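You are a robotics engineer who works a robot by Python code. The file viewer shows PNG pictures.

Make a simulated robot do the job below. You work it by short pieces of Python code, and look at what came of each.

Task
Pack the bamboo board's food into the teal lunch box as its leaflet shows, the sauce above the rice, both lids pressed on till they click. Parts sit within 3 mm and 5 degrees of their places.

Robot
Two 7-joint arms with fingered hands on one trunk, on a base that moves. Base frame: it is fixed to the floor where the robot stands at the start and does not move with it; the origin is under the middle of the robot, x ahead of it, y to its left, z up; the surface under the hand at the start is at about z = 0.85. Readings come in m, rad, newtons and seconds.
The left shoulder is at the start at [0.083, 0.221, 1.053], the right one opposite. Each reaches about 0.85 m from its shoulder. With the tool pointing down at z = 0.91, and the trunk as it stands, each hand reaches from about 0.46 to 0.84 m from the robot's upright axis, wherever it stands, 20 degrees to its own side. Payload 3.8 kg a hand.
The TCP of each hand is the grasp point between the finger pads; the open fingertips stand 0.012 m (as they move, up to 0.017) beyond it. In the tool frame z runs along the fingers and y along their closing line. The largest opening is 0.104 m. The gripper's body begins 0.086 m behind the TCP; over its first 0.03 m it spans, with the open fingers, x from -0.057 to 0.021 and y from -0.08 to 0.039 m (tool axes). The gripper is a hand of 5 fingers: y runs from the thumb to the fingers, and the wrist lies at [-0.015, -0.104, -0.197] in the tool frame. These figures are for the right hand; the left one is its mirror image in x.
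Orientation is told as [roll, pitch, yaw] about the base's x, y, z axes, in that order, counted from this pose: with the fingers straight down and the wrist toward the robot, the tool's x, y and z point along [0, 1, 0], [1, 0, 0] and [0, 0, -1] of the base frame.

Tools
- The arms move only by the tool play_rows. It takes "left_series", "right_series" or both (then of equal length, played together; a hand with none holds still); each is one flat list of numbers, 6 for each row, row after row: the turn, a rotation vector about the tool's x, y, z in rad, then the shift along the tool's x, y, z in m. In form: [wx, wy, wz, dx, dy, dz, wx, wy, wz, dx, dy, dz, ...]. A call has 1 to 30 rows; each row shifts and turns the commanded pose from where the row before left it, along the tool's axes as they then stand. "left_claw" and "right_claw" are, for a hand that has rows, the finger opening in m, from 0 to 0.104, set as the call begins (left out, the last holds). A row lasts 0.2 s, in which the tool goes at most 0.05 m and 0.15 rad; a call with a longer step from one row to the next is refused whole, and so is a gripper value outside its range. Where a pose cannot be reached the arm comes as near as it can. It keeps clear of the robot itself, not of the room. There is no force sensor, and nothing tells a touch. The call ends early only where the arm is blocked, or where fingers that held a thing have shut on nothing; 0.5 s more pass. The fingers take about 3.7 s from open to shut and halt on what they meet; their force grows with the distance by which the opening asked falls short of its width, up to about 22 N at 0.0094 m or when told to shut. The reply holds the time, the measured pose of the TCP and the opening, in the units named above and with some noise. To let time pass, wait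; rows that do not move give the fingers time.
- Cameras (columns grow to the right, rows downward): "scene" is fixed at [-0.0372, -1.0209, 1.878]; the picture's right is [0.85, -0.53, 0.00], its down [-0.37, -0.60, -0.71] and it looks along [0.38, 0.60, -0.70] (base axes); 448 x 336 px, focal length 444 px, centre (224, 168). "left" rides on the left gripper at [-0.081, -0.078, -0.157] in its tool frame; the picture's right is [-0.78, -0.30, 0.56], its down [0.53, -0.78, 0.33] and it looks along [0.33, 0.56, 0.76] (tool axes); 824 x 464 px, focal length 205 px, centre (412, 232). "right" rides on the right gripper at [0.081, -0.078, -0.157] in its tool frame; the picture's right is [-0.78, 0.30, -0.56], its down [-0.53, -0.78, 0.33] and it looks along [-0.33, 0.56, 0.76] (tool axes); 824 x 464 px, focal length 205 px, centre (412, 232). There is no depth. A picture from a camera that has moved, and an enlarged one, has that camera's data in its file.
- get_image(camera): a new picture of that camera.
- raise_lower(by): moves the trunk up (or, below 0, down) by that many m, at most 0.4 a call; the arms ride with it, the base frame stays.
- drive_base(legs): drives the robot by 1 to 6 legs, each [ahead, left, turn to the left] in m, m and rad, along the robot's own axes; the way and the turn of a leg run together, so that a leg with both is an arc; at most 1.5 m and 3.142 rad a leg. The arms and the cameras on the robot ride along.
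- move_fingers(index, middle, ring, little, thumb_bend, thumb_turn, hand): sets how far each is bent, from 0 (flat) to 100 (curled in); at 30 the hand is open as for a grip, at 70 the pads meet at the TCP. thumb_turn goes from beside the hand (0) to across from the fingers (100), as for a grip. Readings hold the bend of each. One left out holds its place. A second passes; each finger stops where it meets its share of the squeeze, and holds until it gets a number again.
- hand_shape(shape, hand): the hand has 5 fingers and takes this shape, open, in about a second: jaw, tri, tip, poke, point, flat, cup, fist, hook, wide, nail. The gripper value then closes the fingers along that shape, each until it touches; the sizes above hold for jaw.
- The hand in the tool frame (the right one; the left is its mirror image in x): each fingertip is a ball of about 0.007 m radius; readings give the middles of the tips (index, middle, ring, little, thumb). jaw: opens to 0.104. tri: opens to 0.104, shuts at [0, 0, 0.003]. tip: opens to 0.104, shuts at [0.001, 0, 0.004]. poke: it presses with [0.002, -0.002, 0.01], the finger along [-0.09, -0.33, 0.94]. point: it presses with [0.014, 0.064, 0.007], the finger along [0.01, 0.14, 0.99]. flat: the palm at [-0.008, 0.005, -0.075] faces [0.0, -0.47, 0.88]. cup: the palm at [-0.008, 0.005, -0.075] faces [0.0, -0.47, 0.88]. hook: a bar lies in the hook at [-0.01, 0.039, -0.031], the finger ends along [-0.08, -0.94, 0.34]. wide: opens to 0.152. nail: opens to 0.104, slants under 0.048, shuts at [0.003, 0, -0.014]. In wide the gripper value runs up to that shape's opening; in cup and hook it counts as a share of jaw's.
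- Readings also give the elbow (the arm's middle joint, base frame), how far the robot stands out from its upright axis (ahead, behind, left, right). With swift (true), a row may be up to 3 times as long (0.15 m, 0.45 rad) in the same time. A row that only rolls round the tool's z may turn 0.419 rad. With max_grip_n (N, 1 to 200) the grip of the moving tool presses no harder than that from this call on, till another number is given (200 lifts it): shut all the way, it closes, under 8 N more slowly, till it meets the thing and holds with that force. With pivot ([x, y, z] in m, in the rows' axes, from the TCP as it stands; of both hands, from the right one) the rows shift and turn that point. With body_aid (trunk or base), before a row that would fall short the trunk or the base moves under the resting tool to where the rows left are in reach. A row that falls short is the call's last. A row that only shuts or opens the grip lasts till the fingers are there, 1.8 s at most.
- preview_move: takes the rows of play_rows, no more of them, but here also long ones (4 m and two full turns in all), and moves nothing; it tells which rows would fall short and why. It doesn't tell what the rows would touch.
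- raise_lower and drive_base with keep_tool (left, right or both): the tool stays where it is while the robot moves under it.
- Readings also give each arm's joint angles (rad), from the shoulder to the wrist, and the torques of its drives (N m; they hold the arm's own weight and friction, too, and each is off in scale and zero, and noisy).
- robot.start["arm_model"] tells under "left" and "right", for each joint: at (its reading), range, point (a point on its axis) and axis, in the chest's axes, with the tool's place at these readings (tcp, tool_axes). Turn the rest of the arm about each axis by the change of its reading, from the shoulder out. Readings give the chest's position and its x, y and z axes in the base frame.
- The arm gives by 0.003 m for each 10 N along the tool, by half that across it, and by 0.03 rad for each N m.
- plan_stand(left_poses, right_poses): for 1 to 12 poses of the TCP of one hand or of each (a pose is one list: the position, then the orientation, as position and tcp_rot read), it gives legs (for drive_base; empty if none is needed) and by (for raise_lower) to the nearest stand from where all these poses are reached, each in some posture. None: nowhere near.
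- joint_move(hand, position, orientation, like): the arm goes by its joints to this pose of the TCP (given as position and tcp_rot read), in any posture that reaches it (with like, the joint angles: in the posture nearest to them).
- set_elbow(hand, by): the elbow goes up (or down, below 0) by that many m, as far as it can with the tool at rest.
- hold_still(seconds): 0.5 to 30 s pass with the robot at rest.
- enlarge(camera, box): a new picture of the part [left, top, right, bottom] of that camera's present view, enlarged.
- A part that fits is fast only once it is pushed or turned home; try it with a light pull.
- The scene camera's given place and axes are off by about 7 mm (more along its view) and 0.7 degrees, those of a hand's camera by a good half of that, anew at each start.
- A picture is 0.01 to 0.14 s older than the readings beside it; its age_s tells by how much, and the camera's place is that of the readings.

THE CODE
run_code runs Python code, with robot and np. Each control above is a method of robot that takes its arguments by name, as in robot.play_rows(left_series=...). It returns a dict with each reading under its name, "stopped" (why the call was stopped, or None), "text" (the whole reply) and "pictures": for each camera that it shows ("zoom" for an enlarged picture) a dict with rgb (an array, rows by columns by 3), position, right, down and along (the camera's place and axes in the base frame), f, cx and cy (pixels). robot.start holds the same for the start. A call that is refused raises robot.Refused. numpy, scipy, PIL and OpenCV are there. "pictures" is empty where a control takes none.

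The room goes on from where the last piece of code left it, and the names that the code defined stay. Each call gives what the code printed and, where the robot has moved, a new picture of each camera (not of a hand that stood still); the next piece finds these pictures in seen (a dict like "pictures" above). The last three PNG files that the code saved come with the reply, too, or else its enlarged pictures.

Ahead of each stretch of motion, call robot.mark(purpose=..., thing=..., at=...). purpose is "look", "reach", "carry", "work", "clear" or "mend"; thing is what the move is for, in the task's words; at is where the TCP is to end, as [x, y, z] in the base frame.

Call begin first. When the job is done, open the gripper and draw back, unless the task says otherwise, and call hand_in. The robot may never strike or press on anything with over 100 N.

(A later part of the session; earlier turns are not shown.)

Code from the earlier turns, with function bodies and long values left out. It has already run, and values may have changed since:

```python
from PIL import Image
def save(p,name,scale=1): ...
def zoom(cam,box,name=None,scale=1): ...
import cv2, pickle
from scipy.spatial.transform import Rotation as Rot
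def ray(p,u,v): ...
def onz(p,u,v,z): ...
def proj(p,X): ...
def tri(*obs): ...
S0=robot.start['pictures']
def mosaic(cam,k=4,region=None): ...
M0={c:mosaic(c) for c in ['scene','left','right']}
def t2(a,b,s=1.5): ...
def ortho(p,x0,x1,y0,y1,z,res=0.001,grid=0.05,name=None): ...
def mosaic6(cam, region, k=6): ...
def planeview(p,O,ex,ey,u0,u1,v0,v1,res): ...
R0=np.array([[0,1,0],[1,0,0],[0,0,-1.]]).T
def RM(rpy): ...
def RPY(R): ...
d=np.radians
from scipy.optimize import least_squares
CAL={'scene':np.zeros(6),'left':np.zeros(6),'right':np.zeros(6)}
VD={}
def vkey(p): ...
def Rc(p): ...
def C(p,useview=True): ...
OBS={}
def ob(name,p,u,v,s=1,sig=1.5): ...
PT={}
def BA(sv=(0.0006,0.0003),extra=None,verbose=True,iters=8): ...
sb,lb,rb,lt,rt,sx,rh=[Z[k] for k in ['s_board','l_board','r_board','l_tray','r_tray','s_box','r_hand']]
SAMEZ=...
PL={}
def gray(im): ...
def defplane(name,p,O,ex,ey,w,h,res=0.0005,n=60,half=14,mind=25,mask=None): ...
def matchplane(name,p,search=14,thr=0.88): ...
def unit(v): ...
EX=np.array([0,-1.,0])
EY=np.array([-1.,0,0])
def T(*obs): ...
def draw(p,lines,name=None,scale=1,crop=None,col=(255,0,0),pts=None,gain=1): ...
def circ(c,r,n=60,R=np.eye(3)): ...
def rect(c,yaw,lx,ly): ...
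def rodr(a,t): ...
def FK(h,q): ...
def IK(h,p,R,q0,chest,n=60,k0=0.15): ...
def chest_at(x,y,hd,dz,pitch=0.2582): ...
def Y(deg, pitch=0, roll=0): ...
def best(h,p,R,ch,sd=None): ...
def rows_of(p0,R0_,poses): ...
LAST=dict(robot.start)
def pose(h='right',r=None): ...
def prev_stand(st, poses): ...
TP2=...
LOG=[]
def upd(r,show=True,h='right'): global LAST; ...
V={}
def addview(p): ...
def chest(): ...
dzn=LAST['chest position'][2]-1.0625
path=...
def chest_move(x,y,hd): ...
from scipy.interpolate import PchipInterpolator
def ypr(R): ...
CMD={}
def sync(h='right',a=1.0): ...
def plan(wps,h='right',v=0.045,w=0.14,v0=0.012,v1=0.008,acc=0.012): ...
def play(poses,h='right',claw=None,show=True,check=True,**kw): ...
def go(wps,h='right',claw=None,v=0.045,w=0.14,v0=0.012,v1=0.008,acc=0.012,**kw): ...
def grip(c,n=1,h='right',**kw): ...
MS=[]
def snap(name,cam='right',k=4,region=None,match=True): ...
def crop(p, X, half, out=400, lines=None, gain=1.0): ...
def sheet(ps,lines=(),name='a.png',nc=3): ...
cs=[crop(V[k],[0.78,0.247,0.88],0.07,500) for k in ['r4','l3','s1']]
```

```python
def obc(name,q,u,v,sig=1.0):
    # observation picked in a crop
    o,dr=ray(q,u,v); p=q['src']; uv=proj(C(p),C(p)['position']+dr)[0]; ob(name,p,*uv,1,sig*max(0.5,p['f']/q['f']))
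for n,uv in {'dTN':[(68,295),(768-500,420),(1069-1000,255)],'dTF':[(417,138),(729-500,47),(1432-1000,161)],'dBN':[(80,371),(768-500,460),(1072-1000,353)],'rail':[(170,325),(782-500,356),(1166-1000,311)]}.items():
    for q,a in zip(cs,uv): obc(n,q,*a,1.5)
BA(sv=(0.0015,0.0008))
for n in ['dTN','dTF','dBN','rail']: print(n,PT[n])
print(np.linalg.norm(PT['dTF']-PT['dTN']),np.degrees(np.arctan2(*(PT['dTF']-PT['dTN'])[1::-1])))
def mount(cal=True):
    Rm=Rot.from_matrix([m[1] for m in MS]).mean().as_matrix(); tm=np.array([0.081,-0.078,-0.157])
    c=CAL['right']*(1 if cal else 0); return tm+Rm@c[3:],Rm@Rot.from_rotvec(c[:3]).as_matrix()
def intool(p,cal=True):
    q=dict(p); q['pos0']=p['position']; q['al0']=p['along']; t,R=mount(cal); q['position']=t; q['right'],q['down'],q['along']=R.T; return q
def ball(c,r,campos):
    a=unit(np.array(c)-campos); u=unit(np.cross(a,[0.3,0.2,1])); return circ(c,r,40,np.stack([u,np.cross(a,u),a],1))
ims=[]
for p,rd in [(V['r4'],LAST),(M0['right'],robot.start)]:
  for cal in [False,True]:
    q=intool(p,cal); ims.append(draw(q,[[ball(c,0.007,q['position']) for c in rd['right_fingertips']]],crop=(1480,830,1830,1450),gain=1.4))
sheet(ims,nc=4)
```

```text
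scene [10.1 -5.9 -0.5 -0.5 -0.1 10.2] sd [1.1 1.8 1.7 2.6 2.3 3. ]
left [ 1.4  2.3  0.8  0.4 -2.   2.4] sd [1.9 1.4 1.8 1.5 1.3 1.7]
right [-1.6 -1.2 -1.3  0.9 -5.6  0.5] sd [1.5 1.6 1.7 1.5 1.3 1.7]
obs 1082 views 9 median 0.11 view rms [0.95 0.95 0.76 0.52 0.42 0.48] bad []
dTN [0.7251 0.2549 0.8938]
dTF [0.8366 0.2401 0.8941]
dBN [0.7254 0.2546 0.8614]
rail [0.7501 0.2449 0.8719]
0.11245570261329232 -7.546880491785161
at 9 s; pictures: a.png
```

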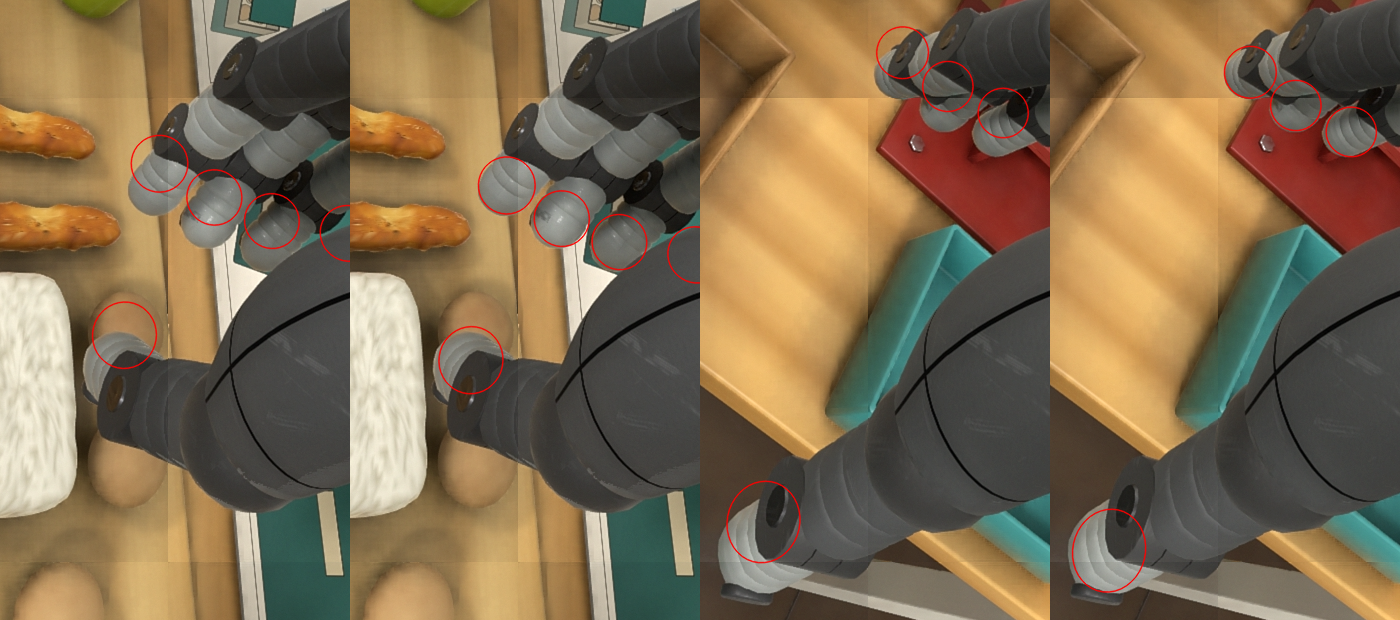

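```python
import inspect
TIPS=[]
q=intool(V['r4'])
for c in LAST['right_fingertips'][:3]:
    uv=proj(q,c)[0]+[-1.2,1.0]; TIPS.append((np.array(c),(uv[0]-q['cx'])/q['f'],(uv[1]-q['cy'])/q['f'],2.0/q['f']))
for c,o in [(robot.start['right_fingertips'][0],[-0.5,-1.0]),(robot.start['right_fingertips'][4],[-1,0])]:
    uv=proj(q,c)[0]+o; TIPS.append((np.array(c),(uv[0]-q['cx'])/q['f'],(uv[1]-q['cy'])/q['f'],4.0/q['f']))
VP={}
def setprior(p):
    # the tool reading is a second measure of where the camera was
    t,R=pose('right',p['read']); tm,Rm=mount(False); R1=Rc(p)
    VP[vkey(p)]=np.r_[Rot.from_matrix(R1.T@R@Rm).as_rotvec(),R1.T@(t+R@tm-p['position'])]*0.5
import scipy.sparse as sp, scipy.sparse.linalg as spl
def BA(sv=(0.0013,0.0006),verbose=True,iters=6):
    M0['right']['read']=robot.start
    for p in list(V.values())+[M0['right']]:
        if p['cam']=='right' and 'read' in p: setprior(p)
    names=[n for n in OBS if len(OBS[n])>=2]; ni={n:i for i,n in enumerate(names)}
    views=sorted({k for n in names for k in OBS[n] if k[0]!='scene'})
    ci={'scene':0,'left':6,'right':12}; vi={k:18+6*i for i,k in enumerate(views)}; nc=18+6*len(views)
    rows=[(i,k)+OBS[n][k] for i,n in enumerate(names) for k in OBS[n]]
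    pi=np.array([r[0] for r in rows]); c0=np.array([ci[r[1][0]] for r in rows]); v0=np.array([vi.get(r[1],-1) for r in rows])
    Rs=np.array([r[2] for r in rows]); Ps=np.array([r[3] for r in rows]); xy=np.array([r[4:6] for r in rows]); sg=np.array([r[6] for r in rows])
    X0=[]
    for n in names:
        A=np.zeros((3,3));b=np.zeros(3)
        for R,P,x,y,s in OBS[n].values():
            dd=unit(R@[x,y,1]);M=np.eye(3)-np.outer(dd,dd);A+=M;b+=M@P
        X0.append(PT[n] if n in PT else np.linalg.solve(A+1e-9*np.eye(3),b))
    X=np.array(X0); th=np.zeros(nc); mu=np.zeros(nc)
    for c in ci: th[ci[c]:ci[c]+6]=CAL[c]
    for k in vi: mu[vi[k]:vi[k]+6]=VP.get(k,0); th[vi[k]:vi[k]+6]=VD.get(k,0)
    pri=np.concatenate([[0.009]*3+[0.005,0.005,0.01]]+[[0.005]*3+[0.003]*3]*2+[np.array([sv[0]]*3+[sv[1]]*3)*(1 if k in VP else 1.5) for k in views])
    def f(cc,Xp):
        L=np.einsum('nji,nj->ni',Rs,Xp-Ps)-cc[:,3:]; L=Rot.from_rotvec(-cc[:,:3]).apply(L)
        return (L[:,:2]/L[:,2:]-xy)/sg[:,None]
    tm,Rm=mount(False)
    def ft(c):
        o=[]
        for Xt,x,y,s in TIPS:
            L=Rot.from_rotvec(-c[:3]).apply(Rm.T@(Xt-tm)-c[3:]); o+=[(L[0]/L[2]-x)/s,(L[1]/L[2]-y)/s]
        return np.array(o)
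    N=len(rows); ar=np.arange(6)
    for it in range(iters):
        cc=th[c0[:,None]+ar]+np.where(v0[:,None]>=0,th[np.maximum(v0,0)[:,None]+ar],0); Xp=X[pi]
        r=f(cc,Xp); w=1/np.sqrt(1+(np.sum(r**2,1)/(2 if it>1 else 400)))
        I=[];J=[];Vv=[]
        for j in range(6):
            c2=cc.copy();c2[:,j]+=1e-6; g=(f(c2,Xp)-r)/1e-6*w[:,None]
            for a in range(2):
                I+=[2*np.arange(N)+a,(2*np.arange(N)+a)[v0>=0]];J+=[c0+j,v0[v0>=0]+j];Vv+=[g[:,a],g[v0>=0,a]]
        for j in range(3):
            X2=Xp.copy();X2[:,j]+=1e-6; g=(f(cc,X2)-r)/1e-6*w[:,None]
            for a in range(2): I.append(2*np.arange(N)+a);J.append(nc+3*pi+j);Vv.append(g[:,a])
        I.append(2*N+np.arange(nc));J.append(np.arange(nc));Vv.append(1/pri)
        res=[(r*w[:,None]).ravel(),(th-mu)/pri]; nr=2*N+nc
        for a_,b_,s_ in SAMEZ:
            if a_ in ni and b_ in ni:
                ia,ib=ni[a_],ni[b_]
                I.append(np.array([nr,nr]));J.append(np.array([nc+3*ia+2,nc+3*ib+2]));Vv.append(np.array([1/s_,-1/s_]));res.append([(X[ia,2]-X[ib,2])/s_]);nr+=1
        r0=ft(th[12:18])
        for j in range(6):
            c2=th[12:18].copy();c2[j]+=1e-6; I.append(nr+np.arange(len(r0)));J.append(np.full(len(r0),12+j));Vv.append((ft(c2)-r0)/1e-6)
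        res.append(r0); nr+=len(r0); res=np.concatenate(res)
        Jm=sp.csr_matrix((np.concatenate(Vv),(np.concatenate(I),np.concatenate(J))),shape=(nr,nc+3*len(names)))
        H=(Jm.T@Jm+1e-3*sp.eye(Jm.shape[1])).tocsc(); lu=spl.splu(H); dx=lu.solve(-Jm.T@res)
        th+=dx[:nc]; X+=dx[nc:].reshape(-1,3)
    E=np.zeros((H.shape[0],18));E[:18]=np.eye(18); sd=np.sqrt(np.diag(lu.solve(E)[:18]))
    for c in ci: CAL[c]=th[ci[c]:ci[c]+6].copy()
    for k in vi: VD[k]=th[vi[k]:vi[k]+6].copy()
    for i,n in enumerate(names): PT[n]=X[i]
    e=np.linalg.norm(r,axis=1)
    if verbose:
        for c in ['scene','right']: print(c,(CAL[c]*1000).round(1),'sd',(sd[ci[c]:ci[c]+6]*1000).round(1))
        print('obs',N,'views',len(views),'median',np.median(e).round(2),'view rms',(np.sqrt(np.mean((th-mu)[18:].reshape(-1,6)**2,0))*1000).round(2),'bad',[(names[pi[i]],rows[i][1][0],round(e[i],1)) for i in np.where(e>3)[0] if not names[pi[i]].startswith('#')])
def vistcp(p):
    pc=C(p); tm,Rm=mount(); R=np.stack([pc['right'],pc['down'],pc['along']],1)@Rm.T
    return pc['position']-R@tm,R
def report(p):
    t,R=vistcp(p); print('seen tcp',t,ypr(R).round(2),'| minus cmd',((t-CMD['right'][0])*1000).round(1),(ypr(R)-ypr(CMD['right'][1])).round(2)); return t,R
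def blank(): Image.new('RGB',(8,8)).save('z.png')
BA(); report(V['r4'])
go([([0.765,0.215,0.975],79),([0.781,0.249,0.925],82.45)])
snap('r5',region=(0,0,618,464)); BA(); report(V['r5'])
for n in ['dTN','dTF','dBN']: print(n,PT[n])
dc=(PT['dTN']+PT['dTF'])/2
sheet([crop(V['r5'],dc,0.08,600)],[np.array([PT['dBN'],PT['dTN'],PT['dTF']])])
```

```text
scene [10.3 -6.6 -1.6  0.6  0.4  9.5] sd [1.  1.3 1.4 1.8 1.7 1.7]
right [-0.7 -1.3 -2.2  1.2 -5.6  0.2] sd [1.1 1.4 1.3 0.4 0.4 1. ]
obs 1082 views 9 median 0.1 view rms [0.68 0.88 0.64 0.47 0.17 0.32] bad []
seen tcp [0.7006 0.0298 1.0402] [54.9   0.27 -0.05] | minus cmd [ 0.6 -0.2  0.2] [-0.1   0.27 -0.05]
t 11.2 stopped: None | pos [0.7798, 0.2503, 0.9252] rpy [-0.1  0.1 82.7] w 0.0286
   q [1.04, 0.384, -0.796, 1.047, 1.265, -1.197, -0.749] tau [22.47, 0.39, 4.42, 2.91, 0.46, 0.63, 0.04] elbow [0.5267, -0.0604, 1.1027] base [0.1682, 0.1386, 0.346] chest [0.1539, 0.132, 1.2419]
   rows 9 meas-cmd mm [-1.2  1.3  0.2] deg [ 0.23  0.11 -0.11]
r5 {'L': 7, 'G': 2, 'C': 0, 'M': 0}
scene [10.1 -7.  -1.8  0.9  0.   9.5] sd [0.8 1.1 1.3 1.7 1.6 1.4]
right [-0.6 -1.7 -2.5  1.1 -5.7  0.1] sd [1.  1.1 1.1 0.4 0.4 0.9]
obs 1091 views 10 median 0.1 view rms [0.7  0.88 0.66 0.45 0.18 0.31] bad []
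seen tcp [0.7812 0.2501 0.9252] [82.54  0.1  -0.2 ] | minus cmd [0.2 1.1 0.2] [ 0.09  0.1  -0.2 ]
dTN [0.7242 0.2552 0.8939]
dTF [0.8358 0.2407 0.8942]
dBN [0.7246 0.255  0.8614]
at 11 s; pictures: scene, right, a.png
```

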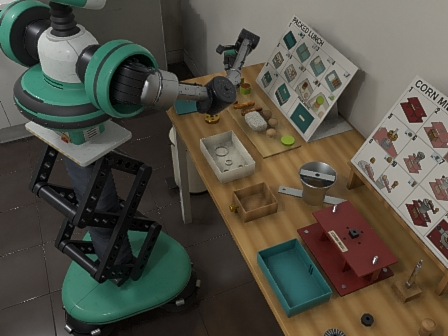

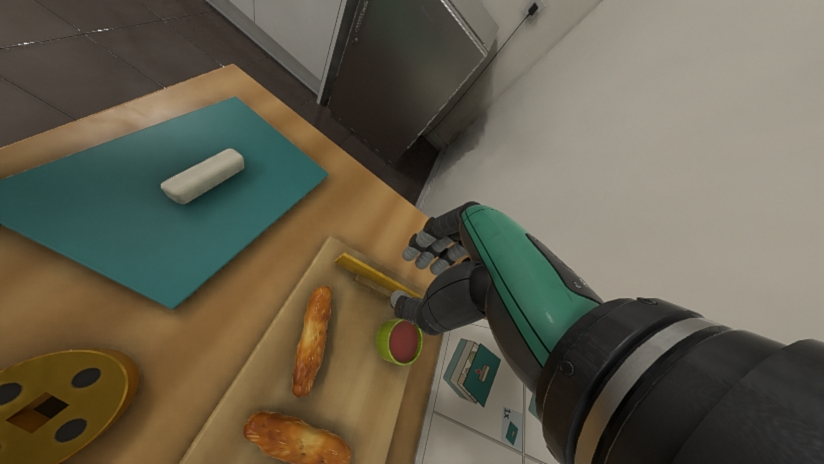

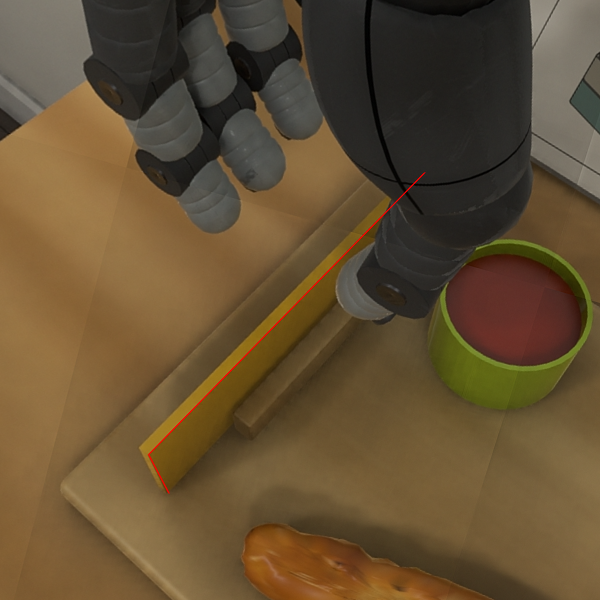

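```python
def rel(dx=0,dy=0,dz=0,h='right'): return CMD[h][0]+[dx,dy,dz]
go([(rel(-0.0005,-0.0002,-0.035),None)],claw=0.016,v=0.015)
grip(0.0,max_grip_n=12)
snap('r6',region=(0,116,618,464)); 
def boxl(c,R,lx,ly,lz):
    c=np.array(c); a=rect(c+R@[0,0,lz/2],R,lx,ly); b=rect(c-R@[0,0,lz/2],R,lx,ly); return [a,b]+[np.array([a[i],b[i]]) for i in range(4)]
sheet([crop(V['r6'],dc,0.08,600)],[np.array([PT['dBN'],PT['dTN'],PT['dTF']])])
```

```text
t 12.3 stopped: None | pos [0.7818, 0.2486, 0.8883] rpy [-0.2  0.1 82.6] w 0.016
   q [1.002, 0.36, -0.798, 0.986, 1.26, -1.14, -0.808] tau [23.28, 0.1, 4.09, 2.96, 0.54, 0.55, 0.02] elbow [0.5214, -0.0574, 1.0918] base [0.1683, 0.1386, 0.346] chest [0.1539, 0.1319, 1.2419]
   rows 3 meas-cmd mm [ 1.3 -0.2 -1.7] deg [ 0.11  0.11 -0.23]
t 13.4 stopped: None | pos [0.7816, 0.2494, 0.8896] rpy [-0.2  0.  82.7] w 0.0
   q [1.002, 0.36, -0.798, 0.988, 1.26, -1.14, -0.81] tau [21.97, 0.4, 4.1, 2.3, 0.31, 0.44, -0.06] elbow [0.5214, -0.0574, 1.0918] base [0.1682, 0.1386, 0.346] chest [0.1539, 0.1322, 1.2419]
   rows 1 meas-cmd mm [ 1.1  0.6 -0.4] deg [ 0.23  0.   -0.23]
   bend [68.0, 71.0, 71.0, 72.0, 69.0, 100.0] tips [[0.005, 0.0036, 0.0041], [-0.0119, 0.005, 0.0033], [-0.028, 0.0041, 0.0016], [-0.0428, 0.0033, -0.0116], [-0.0002, -0.0101, 0.003]]
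r6 {'L': 3, 'G': 0, 'C': 0, 'M': 0}
at 13 s; pictures: scene, right, a.png
```

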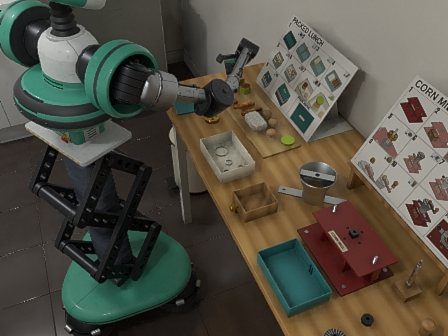

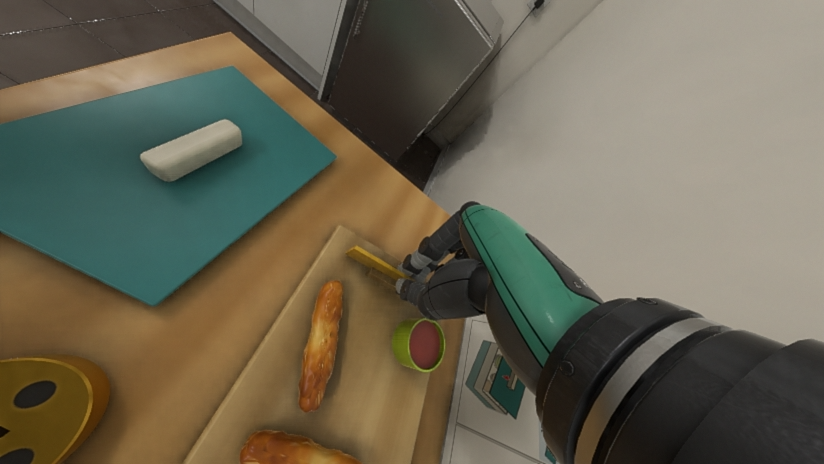

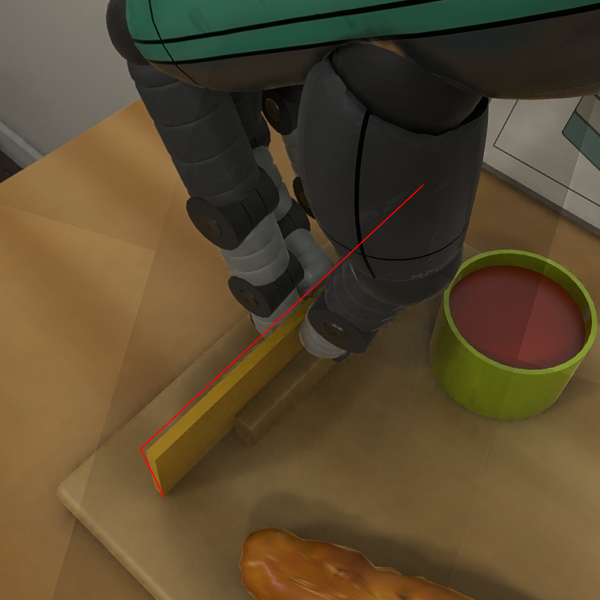

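```python
robot.mark(purpose='carry',thing='divider',at=[0.445,-0.572,0.882])
go([(rel(0,0,0.02),None),(rel(-0.002,-0.005,0.06),None),([0.75,0.12,1.01],58)],v0=0.008,acc=0.006)
print(LAST['right_fingertips'],LAST['right_bend'])
snap('r7',region=(0,116,618,464)); V['s7']=mosaic6('scene',[200,20,290,110]); V['l7']=mosaic6('left',[600,40,824,220]); BA(); t,R=report(V['r7'])
sheet([crop(V[k],t-[0,0,0.01],0.08,500) for k in ['r7','s7','l7']],[boxl(t+R@[0,-0.003,0.012],R,0.1125,0.003,0.032)])
```

```text
t 15.9 stopped: None | pos [0.7509, 0.1201, 1.0093] rpy [-0.2 -0.3 58. ] w 0.0
   q [0.841, 0.869, -0.632, 1.723, 1.192, -1.25, -0.119] tau [17.63, 3.36, 6.42, 1.56, 0.24, 0.65, -0.08] elbow [0.4908, -0.2049, 1.1153] base [0.1682, 0.1386, 0.346] chest [0.1537, 0.1317, 1.2425]
   rows 10 meas-cmd mm [ 0.9  0.1 -0.7] deg [-0.02 -0.29 -0.17]
[[0.0058, 0.0025, 0.004], [-0.0103, 0.0033, 0.0034], [-0.0265, 0.0044, 0.0005], [-0.043, 0.0022, -0.0117], [0.0005, -0.009, 0.0031]] [68.0, 71.0, 71.0, 72.0, 70.0, 100.0]
r7 {'L': 28, 'G': 4, 'C': 0, 'M': 0}
scene [ 9.9 -7.4 -1.3  1.5  0.   9.6] sd [0.7 1.  1.2 1.6 1.5 1.4]
right [-0.9 -2.2 -2.7  1.2 -5.8  0.4] sd [0.9 1.  1.1 0.3 0.4 0.9]
obs 1126 views 12 median 0.11 view rms [0.73 0.82 0.56 0.43 0.23 0.33] bad []
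seen tcp [0.751  0.1193 1.0097] [57.92 -0.14 -0.21] | minus cmd [ 1.  -0.7 -0.3] [-0.08 -0.14 -0.21]
at 16 s; pictures: scene, right, a.png
```

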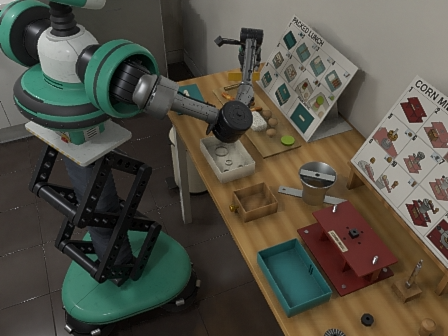

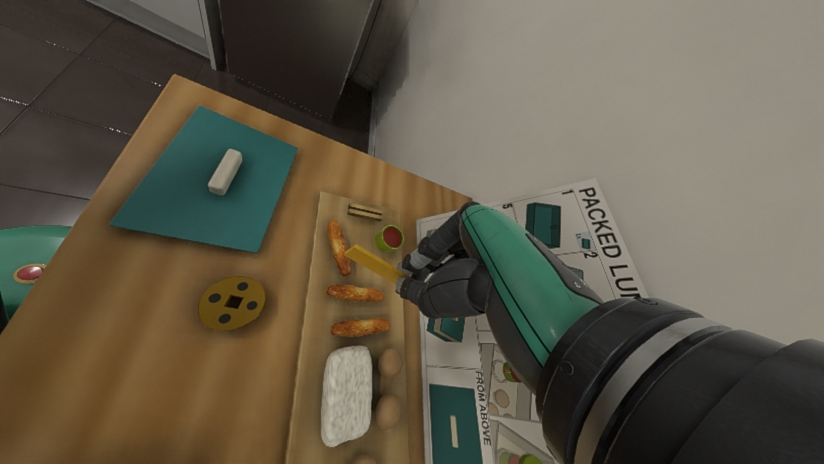

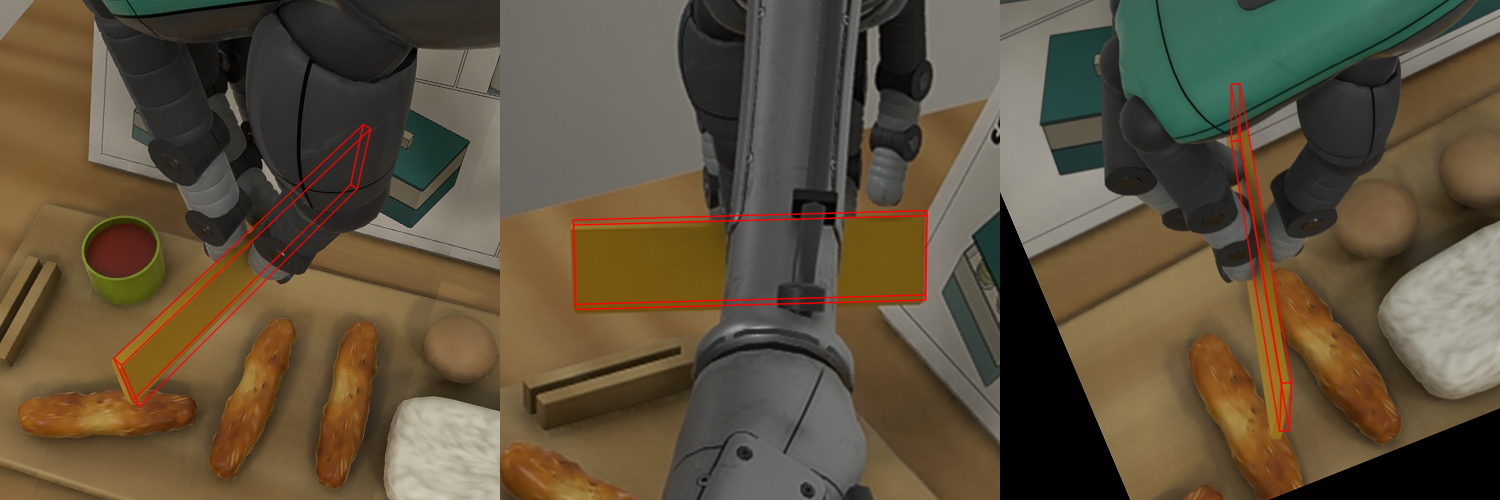

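```python
go([([0.72,-0.1,1.04],5),([0.60,-0.38,1.04],-50),([0.47,-0.545,0.99],-92),([0.445,-0.571,0.94],-99.2)])
snap('r8',region=(0,0,618,464)); V['s8']=mosaic6('scene',[240,180,345,325]); BA(); t,R=report(V['r8'])
print(LAST['right_fingertips'],LAST['right_bend'])
cs=[crop(V['r8'],[0.445,-0.571,0.89],0.14,750),crop(V['s8'],[0.445,-0.571,0.89],0.12,750)]; sheet(cs)
```

```text
t 21.0 stopped: None | pos [0.4461, -0.5718, 0.94] rpy [ -0.1   0.1 -99.2] w 0.0
   q [0.714, 2.255, -1.672, 1.696, 1.253, -0.75, 1.93] tau [-2.94, 9.89, 3.63, -2.97, -0.47, -0.27, 0.04] elbow [0.2557, -0.3248, 1.3641] base [0.1682, 0.1386, 0.346] chest [0.1534, 0.1329, 1.241]
   rows 23 meas-cmd mm [ 1.1 -0.8  0. ] deg [-0.04  0.06 -0.11]
r8 {'L': 0, 'G': 0, 'C': 12, 'M': 0}
scene [ 9.7 -7.1 -1.3  0.9 -0.2  9. ] sd [0.6 0.9 1.  1.2 1.2 1.1]
right [-1.1 -2.1 -2.7  1.2 -5.8 -0. ] sd [0.8 1.  0.9 0.3 0.3 0.6]
obs 1138 views 13 median 0.11 view rms [0.72 0.79 0.55 0.43 0.24 0.32] bad []
seen tcp [ 0.4467 -0.5721  0.9402] [-99.21   0.08  -0.14] | minus cmd [ 1.7 -1.1  0.2] [-0.01  0.08 -0.14]
[[0.0061, 0.0042, 0.0038], [-0.0103, 0.0033, 0.0034], [-0.0265, 0.0044, 0.0005], [-0.043, 0.0022, -0.0117], [0.0005, -0.009, 0.0031]] [68.0, 71.0, 71.0, 72.0, 70.0, 100.0]
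at 21 s; pictures: scene, right, a.png
```

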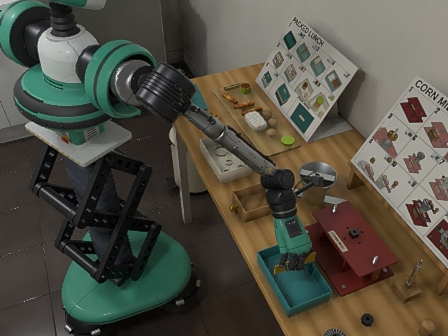

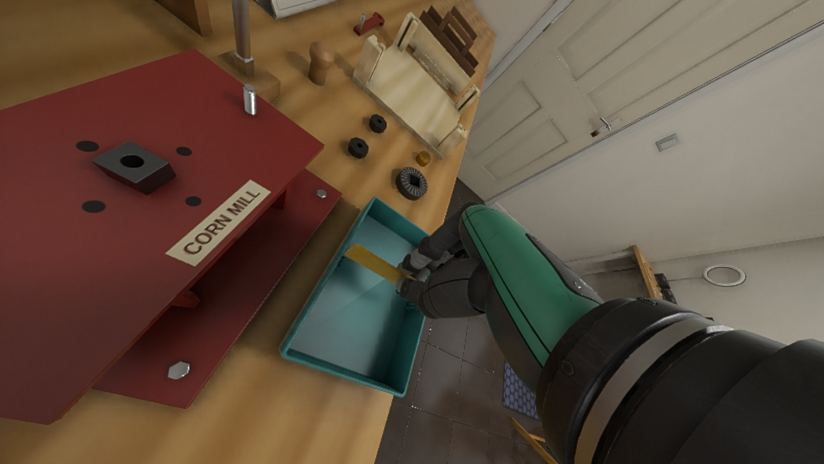

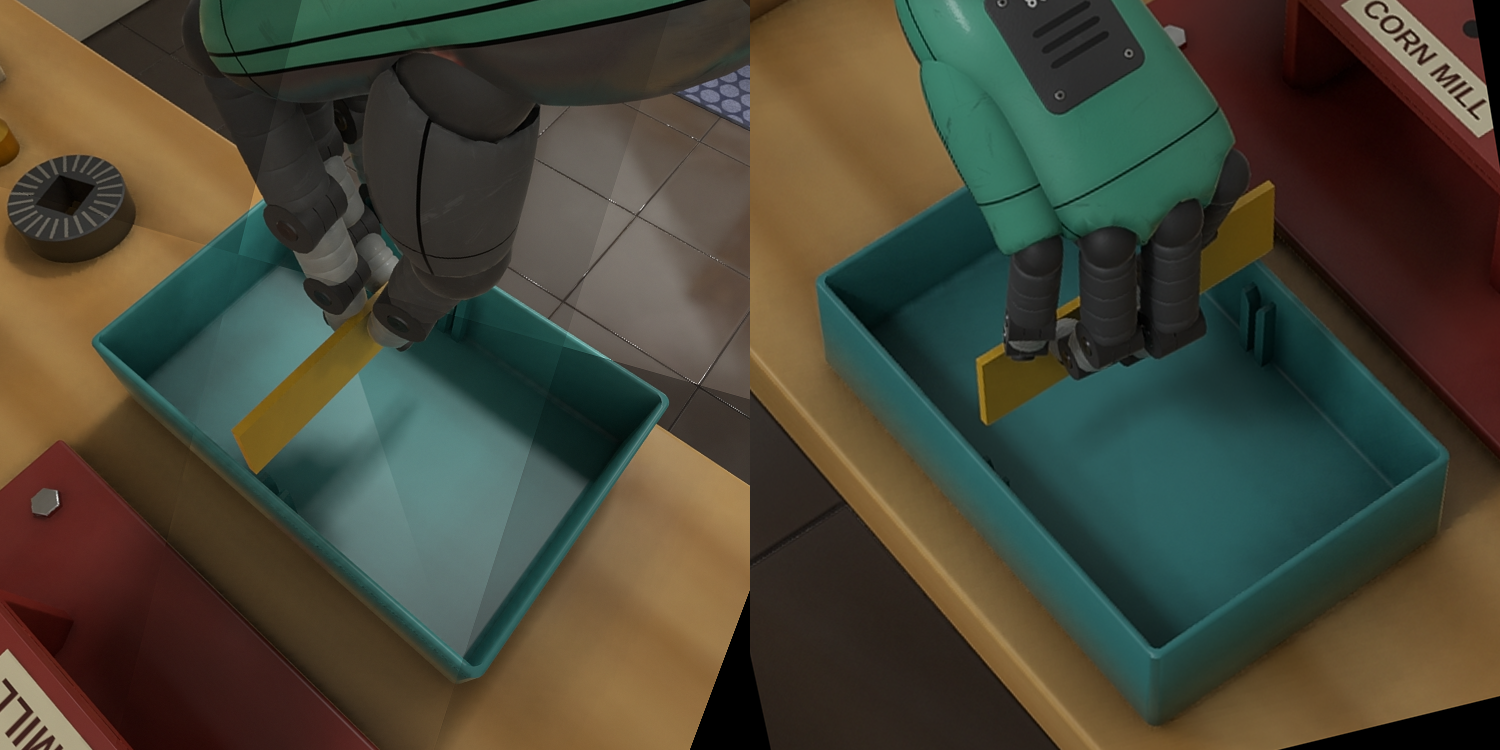

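```python
def defpts(name,p,pts,z,res=0.0003,half=22):
    pts=np.array(pts); mg=(half+4)*res; O=np.array([pts[:,0].max()+mg,pts[:,1].max()+mg,z]); w=np.ptp(pts[:,1])+2*mg; h=np.ptp(pts[:,0])+2*mg
    pc=C(p); im=planeview(pc,O,EX,EY,0,w,0,h,res); ij=np.stack([(O[1]-pts[:,1])/res,(O[0]-pts[:,0])/res],1).round().astype(int)
    PL[name]=dict(O=O,ex=EX,ey=EY,w=w,h=h,res=res,g=cv2.GaussianBlur(gray(im),(0,0),1.0),pts=ij,half=half)
    for i,(a,b) in enumerate(ij): ob('#%s%d'%(name,i),p,*proj(pc,O+EX*a*res+EY*b*res)[0],1,0.8)
zr=np.mean([PT[n][2] for n in PT if n.startswith('#C')]); print(zr)
defpts('D',sx,[onz(C(sx),*uv,zr) for uv in [(765,467),(852,493),(747,532),(836,559)]],zr,half=18)
defpts('B',sx,[onz(C(sx),*uv,PT['bolt1'][2]) for uv in [(518,490),(742,818)]],PT['bolt1'][2],half=28)
for k in ['r1','r2','r3','r8']: print(k,matchplane('D',V[k]),matchplane('B',V[k],thr=0.75))
ob('bolt1',V['r8'],179*4,370*4,1,3)
BA(); t,R=report(V['r8'])
def seg(a,b,n=20,m=0.06): 
    s=np.linspace(m,1-m,n)[:,None]; return np.array(a)*(1-s)+np.array(b)*s
def edgefit(model,x0,sig,views,rad=(0.003,0.0015,0.0008,0.0006),thr=2.0,mask=None,verbose=True):
    # model(x,i) -> list of sampled curves seen in view i
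    x0=np.array(x0,float); x=x0.copy(); sig=np.array(sig,float); pcs=[C(p) for p in views]
    ims=[cv2.GaussianBlur(np.sqrt(p['rgb'].astype(np.float32))*16,(0,0),0.8) for p in views]
    for rd in rad:
        D=[]
        for i,pc in enumerate(pcs):
            cur=model(x,i); P=np.vstack(cur); uv=proj(pc,P); tg=np.vstack([np.gradient(proj(pc,c),axis=0) for c in cur]); nn=np.stack([-tg[:,1],tg[:,0]],1); nn/=np.linalg.norm(nn,axis=1)[:,None]+1e-12
            sc_=pc['f']/((P-pc['position'])@pc['along']); rp=np.maximum(rd*sc_,1.5); K=int(np.ceil(rp.max()*2))+2; s=np.arange(-K,K+1)*0.5
            pr=0
            for o in [-2,-1,0,1,2]:
                G=(uv[:,None]+s[None,:,None]*nn[:,None]+o*np.stack([nn[:,1],-nn[:,0]],1)[:,None]-0.5).astype(np.float32); pr=pr+cv2.remap(ims[i],G[...,0],G[...,1],cv2.INTER_LINEAR)/5
            g=np.linalg.norm(np.gradient(pr,axis=1),axis=2)*2; gw=g*(np.abs(s)[None]<=rp[:,None]); gw[:,[0,-1]]=0
            pk=np.zeros_like(g,bool); pk[:,1:-1]=(g[:,1:-1]>=g[:,2:])&(g[:,1:-1]>=g[:,:-2]); gw=gw*pk*(1-0.5*(s[None]/rp[:,None])**2)
            j=np.clip(gw.argmax(1),1,len(s)-2); a=np.arange(len(j)); off=s[j]+0.5*0.5*(g[a,j-1]-g[a,j+1])/np.minimum(g[a,j-1]+g[a,j+1]-2*g[a,j],-1e-6)
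            ok=gw[a,j]>thr
            if mask is not None: ok&=mask(i,P,uv)
            D.append((uv+np.clip(off,-50,50)[:,None]*nn,nn,sc_,ok))
        def fr(y):
            o=[(((proj(pc,np.vstack(model(y,i)))-D[i][0])*D[i][1]).sum(1)/D[i][2]/0.0003)[D[i][3]] for i,pc in enumerate(pcs)]
            return np.concatenate(o+[(y-x0)/sig])
        so=least_squares(fr,x,loss='cauchy',f_scale=max(0.6,rd/0.0012),x_scale=sig); x=so.x
    if verbose: print('fit n',[int(q[3].sum()) for q in D],'of',[len(q[3]) for q in D],'median mm %.2f'%(np.median(np.abs(so.fun))*0.3))
    return x
def Rz(a): return Rot.from_euler('z',a,degrees=True).as_matrix()
def rsegs(c,R,lx,ly,n=25): 
    a=rect(c,R,lx,ly); return [seg(a[i],a[i+1],n) for i in range(4)]
def mbox(x,i): return rsegs(x[:3],Rz(x[3]),x[4],x[5])+rsegs(x[:3],Rz(x[3]),x[4]-2*x[6],x[5]-2*x[6])
xb=edgefit(mbox,[0.4455,-0.571,0.8946,-9.2,0.12,0.18,0.0028],[.003,.003,.002,2,.002,.002,.0005],[V['s1'],V['r8'],V['r2'],V['r1']]); print(xb)
def mdiv(x,i):
    R=Y(*x[3:6]); c=x[:3]; L,T_,H=0.1125/2,0.0015,0.016
    P=lambda a,b,c_: c+R@[a*L,b*T_,c_*H]
    if i==0: return [seg(P(1,1,-1),P(0.25,1,-1)),seg(P(1,-1,1),P(0.1,-1,1)),seg(P(1,1,-1),P(1,1,1),10)]
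    return [seg(P(1,-1,-1),P(0.8,-1,-1),6),seg(P(-1,-1,-1),P(-0.8,-1,-1),6),seg(P(1,1,1),P(0.55,1,1),10),seg(P(-1,1,1),P(-0.5,1,1),10),seg(P(1,1,-1),P(1,1,1),10),seg(P(-1,-1,-1),P(-1,-1,1),10),seg(P(-1,1,-1),P(-1,1,1),10)]
xd=edgefit(mdiv,np.r_[t+R@[0,-0.003,0.012],ypr(R)],[.003]*3+[4]*3,[V['r8'],V['s8']]); print(xd,R.T@(xd[:3]-t))
def inbox(X): return Rz(xb[3]).T@(np.array(X)-xb[:3])
Ls=[mbox(xb,0),boxl(xd[:3],Y(*xd[3:]),0.1125,0.003,0.032)]
B=lambda *a: xb[:3]+Rz(xb[3])@np.array(a)
cs=[crop(V['r8'],B(0.045,0,0),0.045,500),crop(V['s8'],B(0.05,0,0.01),0.04,500),crop(V['s8'],B(-0.05,0,0.015),0.04,500),crop(V['r8'],B(-0.055,0,-0.015),0.02,500,gain=2.2),crop(V['r8'],B(0.055,0,-0.015),0.02,500,gain=2),crop(V['s1'],B(0.055,0,-0.025),0.02,500,gain=2)]
sheet(cs,Ls)
```

```text
0.9173858046080521
r1 4 0
r2 4 0
r3 2 0
r8 4 0
scene [ 9.7 -7.1 -1.3  0.9 -0.3  9. ] sd [0.6 0.8 0.9 1.1 1.1 1.1]
right [-1.2 -2.1 -2.7  1.2 -5.8  0. ] sd [0.8 0.9 0.9 0.3 0.3 0.6]
obs 1157 views 13 median 0.11 view rms [0.73 0.79 0.54 0.43 0.24 0.33] bad []
seen tcp [ 0.4467 -0.572   0.9402] [-99.22   0.09  -0.14] | minus cmd [ 1.7 -1.   0.2] [-0.02  0.09 -0.14]
fit n [200, 151, 130, 120] of [200, 200, 200, 200] median mm 0.16
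[ 0.4465 -0.5713  0.8961 -9.0746  0.117   0.1762 -0.    ]
fit n [50, 62] of [50, 62] median mm 0.06
[   0.4478   -0.57      0.9265 -100.4042   -2.3092   -0.1141] [ 0.0008 -0.0022  0.0137]
at 21 s; pictures: a.png
```

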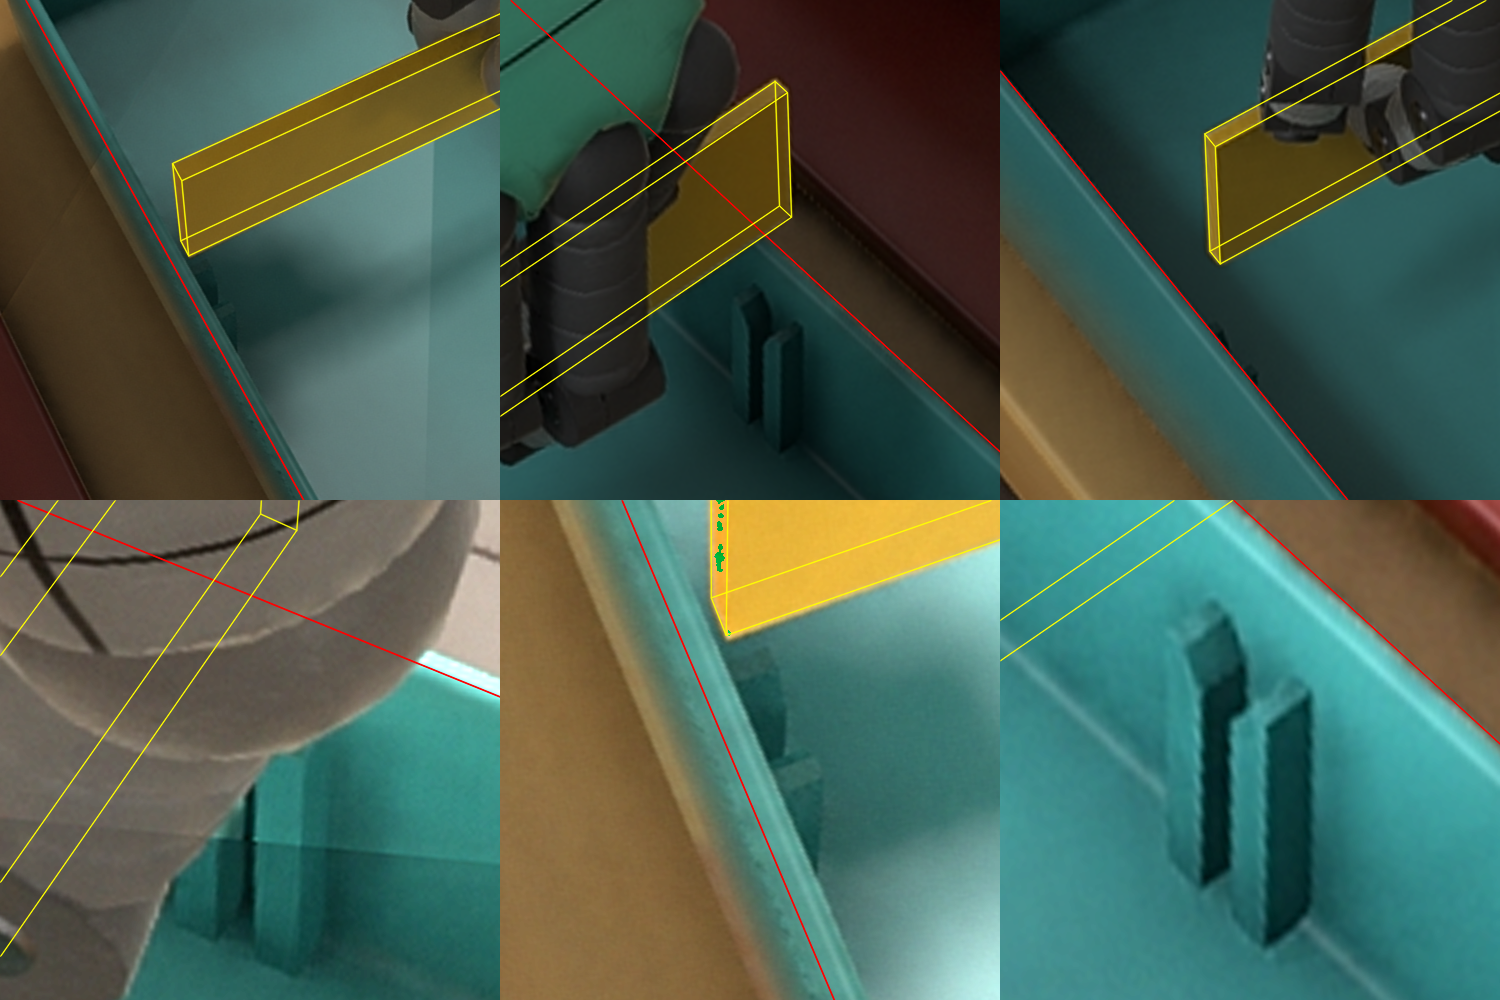

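```python
def sil(S,cam,r):
    e=unit(S[-1]-S[0]); n=unit(np.cross(e,S[0]-cam)); n=n*np.sign(n[2]); return S+r*n
def rim(x,cam,r=0.0012,R=None):
    R=Rz(x[3]) if R is None else R
    return [sil(S,cam,r) for S in rsegs(np.array(x[:3])-R@[0,0,r],R,x[4],x[5],30)]
def fitrim(x0,views,sig=[.003,.003,.002,2,.002,.002],**kw):
    cams=[C(p)['position'] for p in views]
    return edgefit(lambda x,i: rim(x,cams[i]),x0,sig,views,**kw)
xb=fitrim([0.446,-0.571,0.895,-9.1,0.1175,0.1775],[V['s1'],V['r8'],V['r2'],V['r1']]); print(xb)
print(fitrim(xb,[V['s1'],V['r8']]))
def onplane(q,u,v,P0,n):
    o,dd=ray(q,u,v); return o+dd*((np.array(P0)-o)@n)/(dd@n)
# rib feet on the floor, from both sides
for n,q,uv in [('farL in',cs[5],(200,389)),('farR out',cs[5],(266,449)),('farR in',cs[5],(231,415)),('farL out',cs[5],(166,358)),('farR wall',cs[5],(312,410)),('near a',cs[3],(296,476)),('near b',cs[3],(255,460)),('near c',cs[3],(218,441)),('near d',cs[3],(178,422))]:
    print(n,(inbox(onz(q,*uv,0.853))*1000).round(1))
for n,q,uv in [('tip',cs[5],(266,221)),('sh',cs[5],(231,226)),('tip',cs[5],(172,130)),('sh',cs[5],(200,188)),('tip8',cs[4],(320,270)),('tip8',cs[4],(262,143))]:
    print(n,(inbox(onplane(q,*uv,B(0.0522,0,0),Rz(xb[3])[:,0]))*1000).round(1))
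Rd=Y(*xd[3:]); print([(inbox(xd[:3]+Rd@[a*0.05625,0,0.016])*1000).round(1) for a in (1,-1)])
sheet([draw(q,[rim(xb,q['position'])]) for q in [crop(V['r8'],B(0,0,0),0.125,700),crop(V['s1'],B(0,0,0),0.11,700)]])
```

```text
fit n [120, 101, 76, 77] of [120, 120, 120, 120] median mm 0.11
[ 0.4457 -0.5713  0.8957 -9.0557  0.1169  0.1771]
fit n [120, 102] of [120, 120] median mm 0.10
[ 0.4456 -0.5713  0.8958 -9.0489  0.1167  0.1772]
farL in [ 52.    1.9 -42.7]
farR out [ 52.1  -6.  -42.7]
farR in [ 52.2  -1.7 -42.7]
farL out [ 52.    6.  -42.7]
farR wall [ 57.4  -5.7 -42.7]
near a [-52.6   5.4 -42.7]
near b [-52.4   1.5 -42.7]
near c [-52.6  -2.2 -42.7]
near d [-52.8  -6.2 -42.7]
tip [ 52.2  -5.9 -10.6]
sh [ 52.2  -1.7 -15.8]
tip [ 52.2   5.3 -10. ]
sh [ 52.2   2.  -14.4]
tip8 [52.2  5.6 -8.8]
tip8 [ 52.2  -6.4 -10.1]
[array([58.1, -0.3, 14.7]), array([-54.4,   2.3,  14.9])]
at 21 s; pictures: a.png
```

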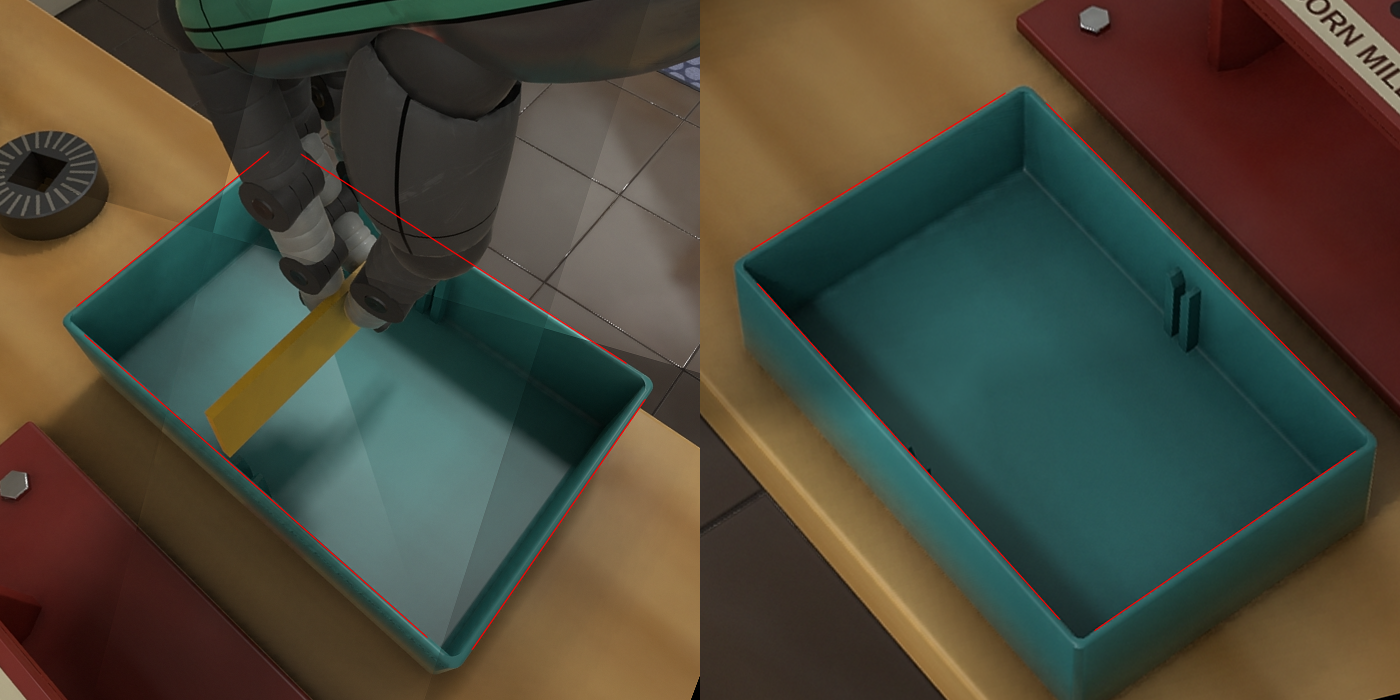

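```python
def cmd_for(pnow,Rnow,pwant,Rwant):
    # command that takes a held thing from its seen pose to the wanted one
    D=Rwant@Rnow.T; p,R=CMD['right']; return np.array(pwant)+D@(p-np.array(pnow)),D@R
pc_,Rc_=cmd_for(xd[:3],Y(*xd[3:]),B(0,0,0.018),Y(xb[3]-90))
go([(pc_,Rc_)],v=0.008)
def quick(name,rreg=(206,116,618,464),sreg=[250,200,335,320],match=False):
    snap('r'+name,region=rreg,match=match); V['s'+name]=mosaic6('scene',sreg); blank()
def locate(p,model,sig=(0.0013,0.0006),**kw):
    # refine a hand picture's pose against known edges
    setprior(p); k=vkey(p); VD[k]=VP[k].copy(); pc=C(p); Rk=np.stack([pc['right'],pc['down'],pc['along']],1); o=pc['position']; cur=model(o)
    def m(x,i):
        D=Rk@Rot.from_rotvec(-x[:3]).as_matrix()@Rk.T; return [o+(c-o-Rk@x[3:])@D.T for c in cur]
    x=edgefit(m,np.zeros(6),[sig[0]/3]*3+[sig[1]/3]*3,[p],**kw); VD[k]=VD[k]+x; return report(p)
def seediv(name,guess):
    global xd
    t,R=locate(V['r'+name],lambda o: rim(xb,o))
    xd=edgefit(mdiv,guess,[.002]*3+[3]*3,[V['r'+name],V['s'+name]],rad=(0.0015,0.001,0.0006)); Rd=Y(*xd[3:])
    print(xd[3:],'in hand',R.T@(xd[:3]-t),'bottom ends',[(inbox(xd[:3]+Rd@[a*0.05625,0,0.016])*1000).round(1) for a in (1,-1)])
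quick('9'); seediv('9',np.r_[B(0,0,0.018),xb[3]-90,0,0])
```

```text
t 21.7 stopped: None | pos [0.4439, -0.5741, 0.9268] rpy [  0.    1.9 -97.6] w 0.0
   q [0.731, 2.232, -1.714, 1.662, 1.285, -0.695, 1.876] tau [-2.37, 9.4, 3.33, -3.26, -0.45, -0.17, 0.05] elbow [0.2588, -0.3323, 1.3561] base [0.1682, 0.1385, 0.346] chest [0.1536, 0.1327, 1.241]
   rows 2 meas-cmd mm [ 1.1 -1.2 -0.3] deg [ 0.21 -0.36 -0.16]
fit n [102] of [120] median mm 0.05
seen tcp [ 0.445  -0.5744  0.927 ] [-97.66   1.97   0.  ] | minus cmd [ 2.2 -1.4 -0.1] [ 0.19 -0.33 -0.16]
fit n [50, 58] of [50, 62] median mm 0.07
[-98.8875   0.0316  -0.1848] in hand [ 0.0005 -0.0022  0.0138] bottom ends [array([56.4, -0.3,  1.4]), array([-56.1,  -0.6,   1.8])]
at 22 s; pictures: scene, right, z.png
```

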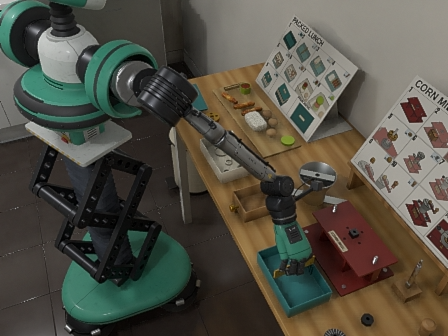

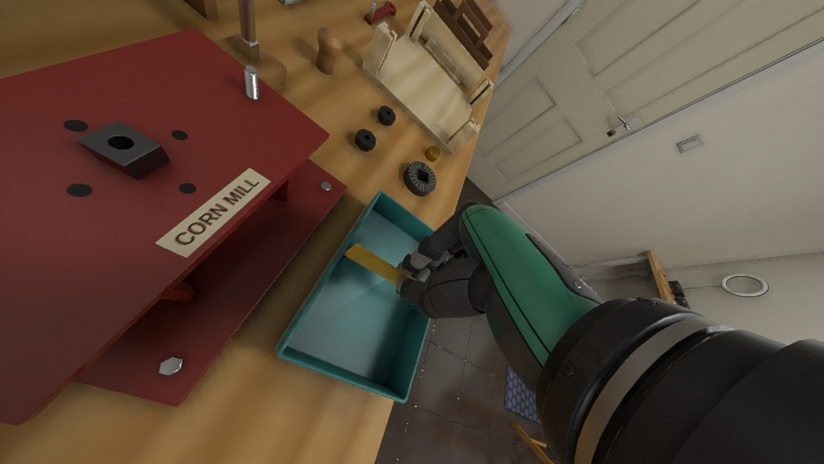

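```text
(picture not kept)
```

```python
go([(rel(-0.0001,0.0003,-0.004),None),(rel(-0.0001,0.0004,-0.028),None)],v=0.005)
quick('10'); seediv('10',np.r_[B(0,0,-0.0105),xb[3]-90,0,0])
print(fitrim(xb,[V['s10']],sig=[.003,.003,1e-5,2,1e-5,1e-5]))
sheet([crop(V['r10'],B(0.02,0,-0.01),0.06,500),crop(V['s10'],B(0.02,0,-0.01),0.07,500)])
```

```text
t 23.3 stopped: None | pos [0.4437, -0.5725, 0.8969] rpy [  0.3   2.4 -97.8] w 0.0
   q [0.738, 2.164, -1.77, 1.627, 1.239, -0.653, 1.948] tau [-1.84, 9.09, 2.76, -3.15, -0.36, -0.15, 0.04] elbow [0.2688, -0.3351, 1.3434] base [0.1683, 0.1385, 0.346] chest [0.1536, 0.1327, 1.241]
   rows 6 meas-cmd mm [ 1.   0.  -2.2] deg [0.04 0.1  0.18]
fit n [102] of [120] median mm 0.04
seen tcp [ 0.4445 -0.5736  0.8981] [-97.71   2.44   0.21] | minus cmd [ 1.8 -1.1 -1. ] [0.14 0.13 0.05]
fit n [46, 44] of [50, 62] median mm 0.07
[-99.1797   0.1035   0.1386] in hand [ 0.0001 -0.0025  0.0124] bottom ends [array([ 55.6,   0.4, -25.8]), array([-56.9,   0.7, -26.1])]
fit n [94] of [120] median mm 0.06
[ 0.4458 -0.5706  0.8957 -9.0504  0.1169  0.1771]
at 23 s; pictures: scene, right, z.png, a.png
```

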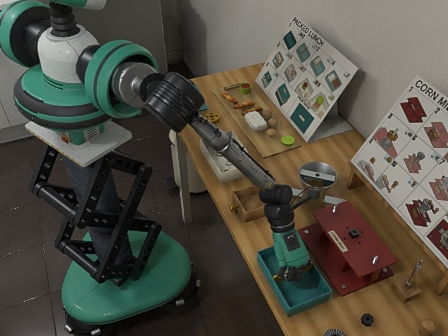

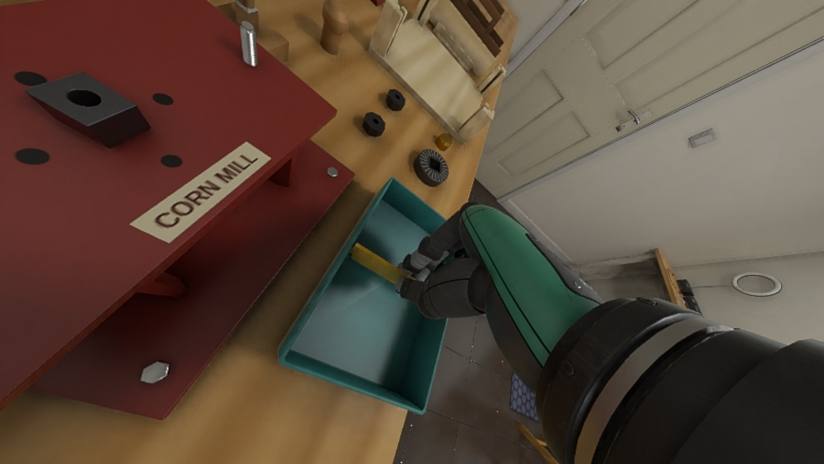

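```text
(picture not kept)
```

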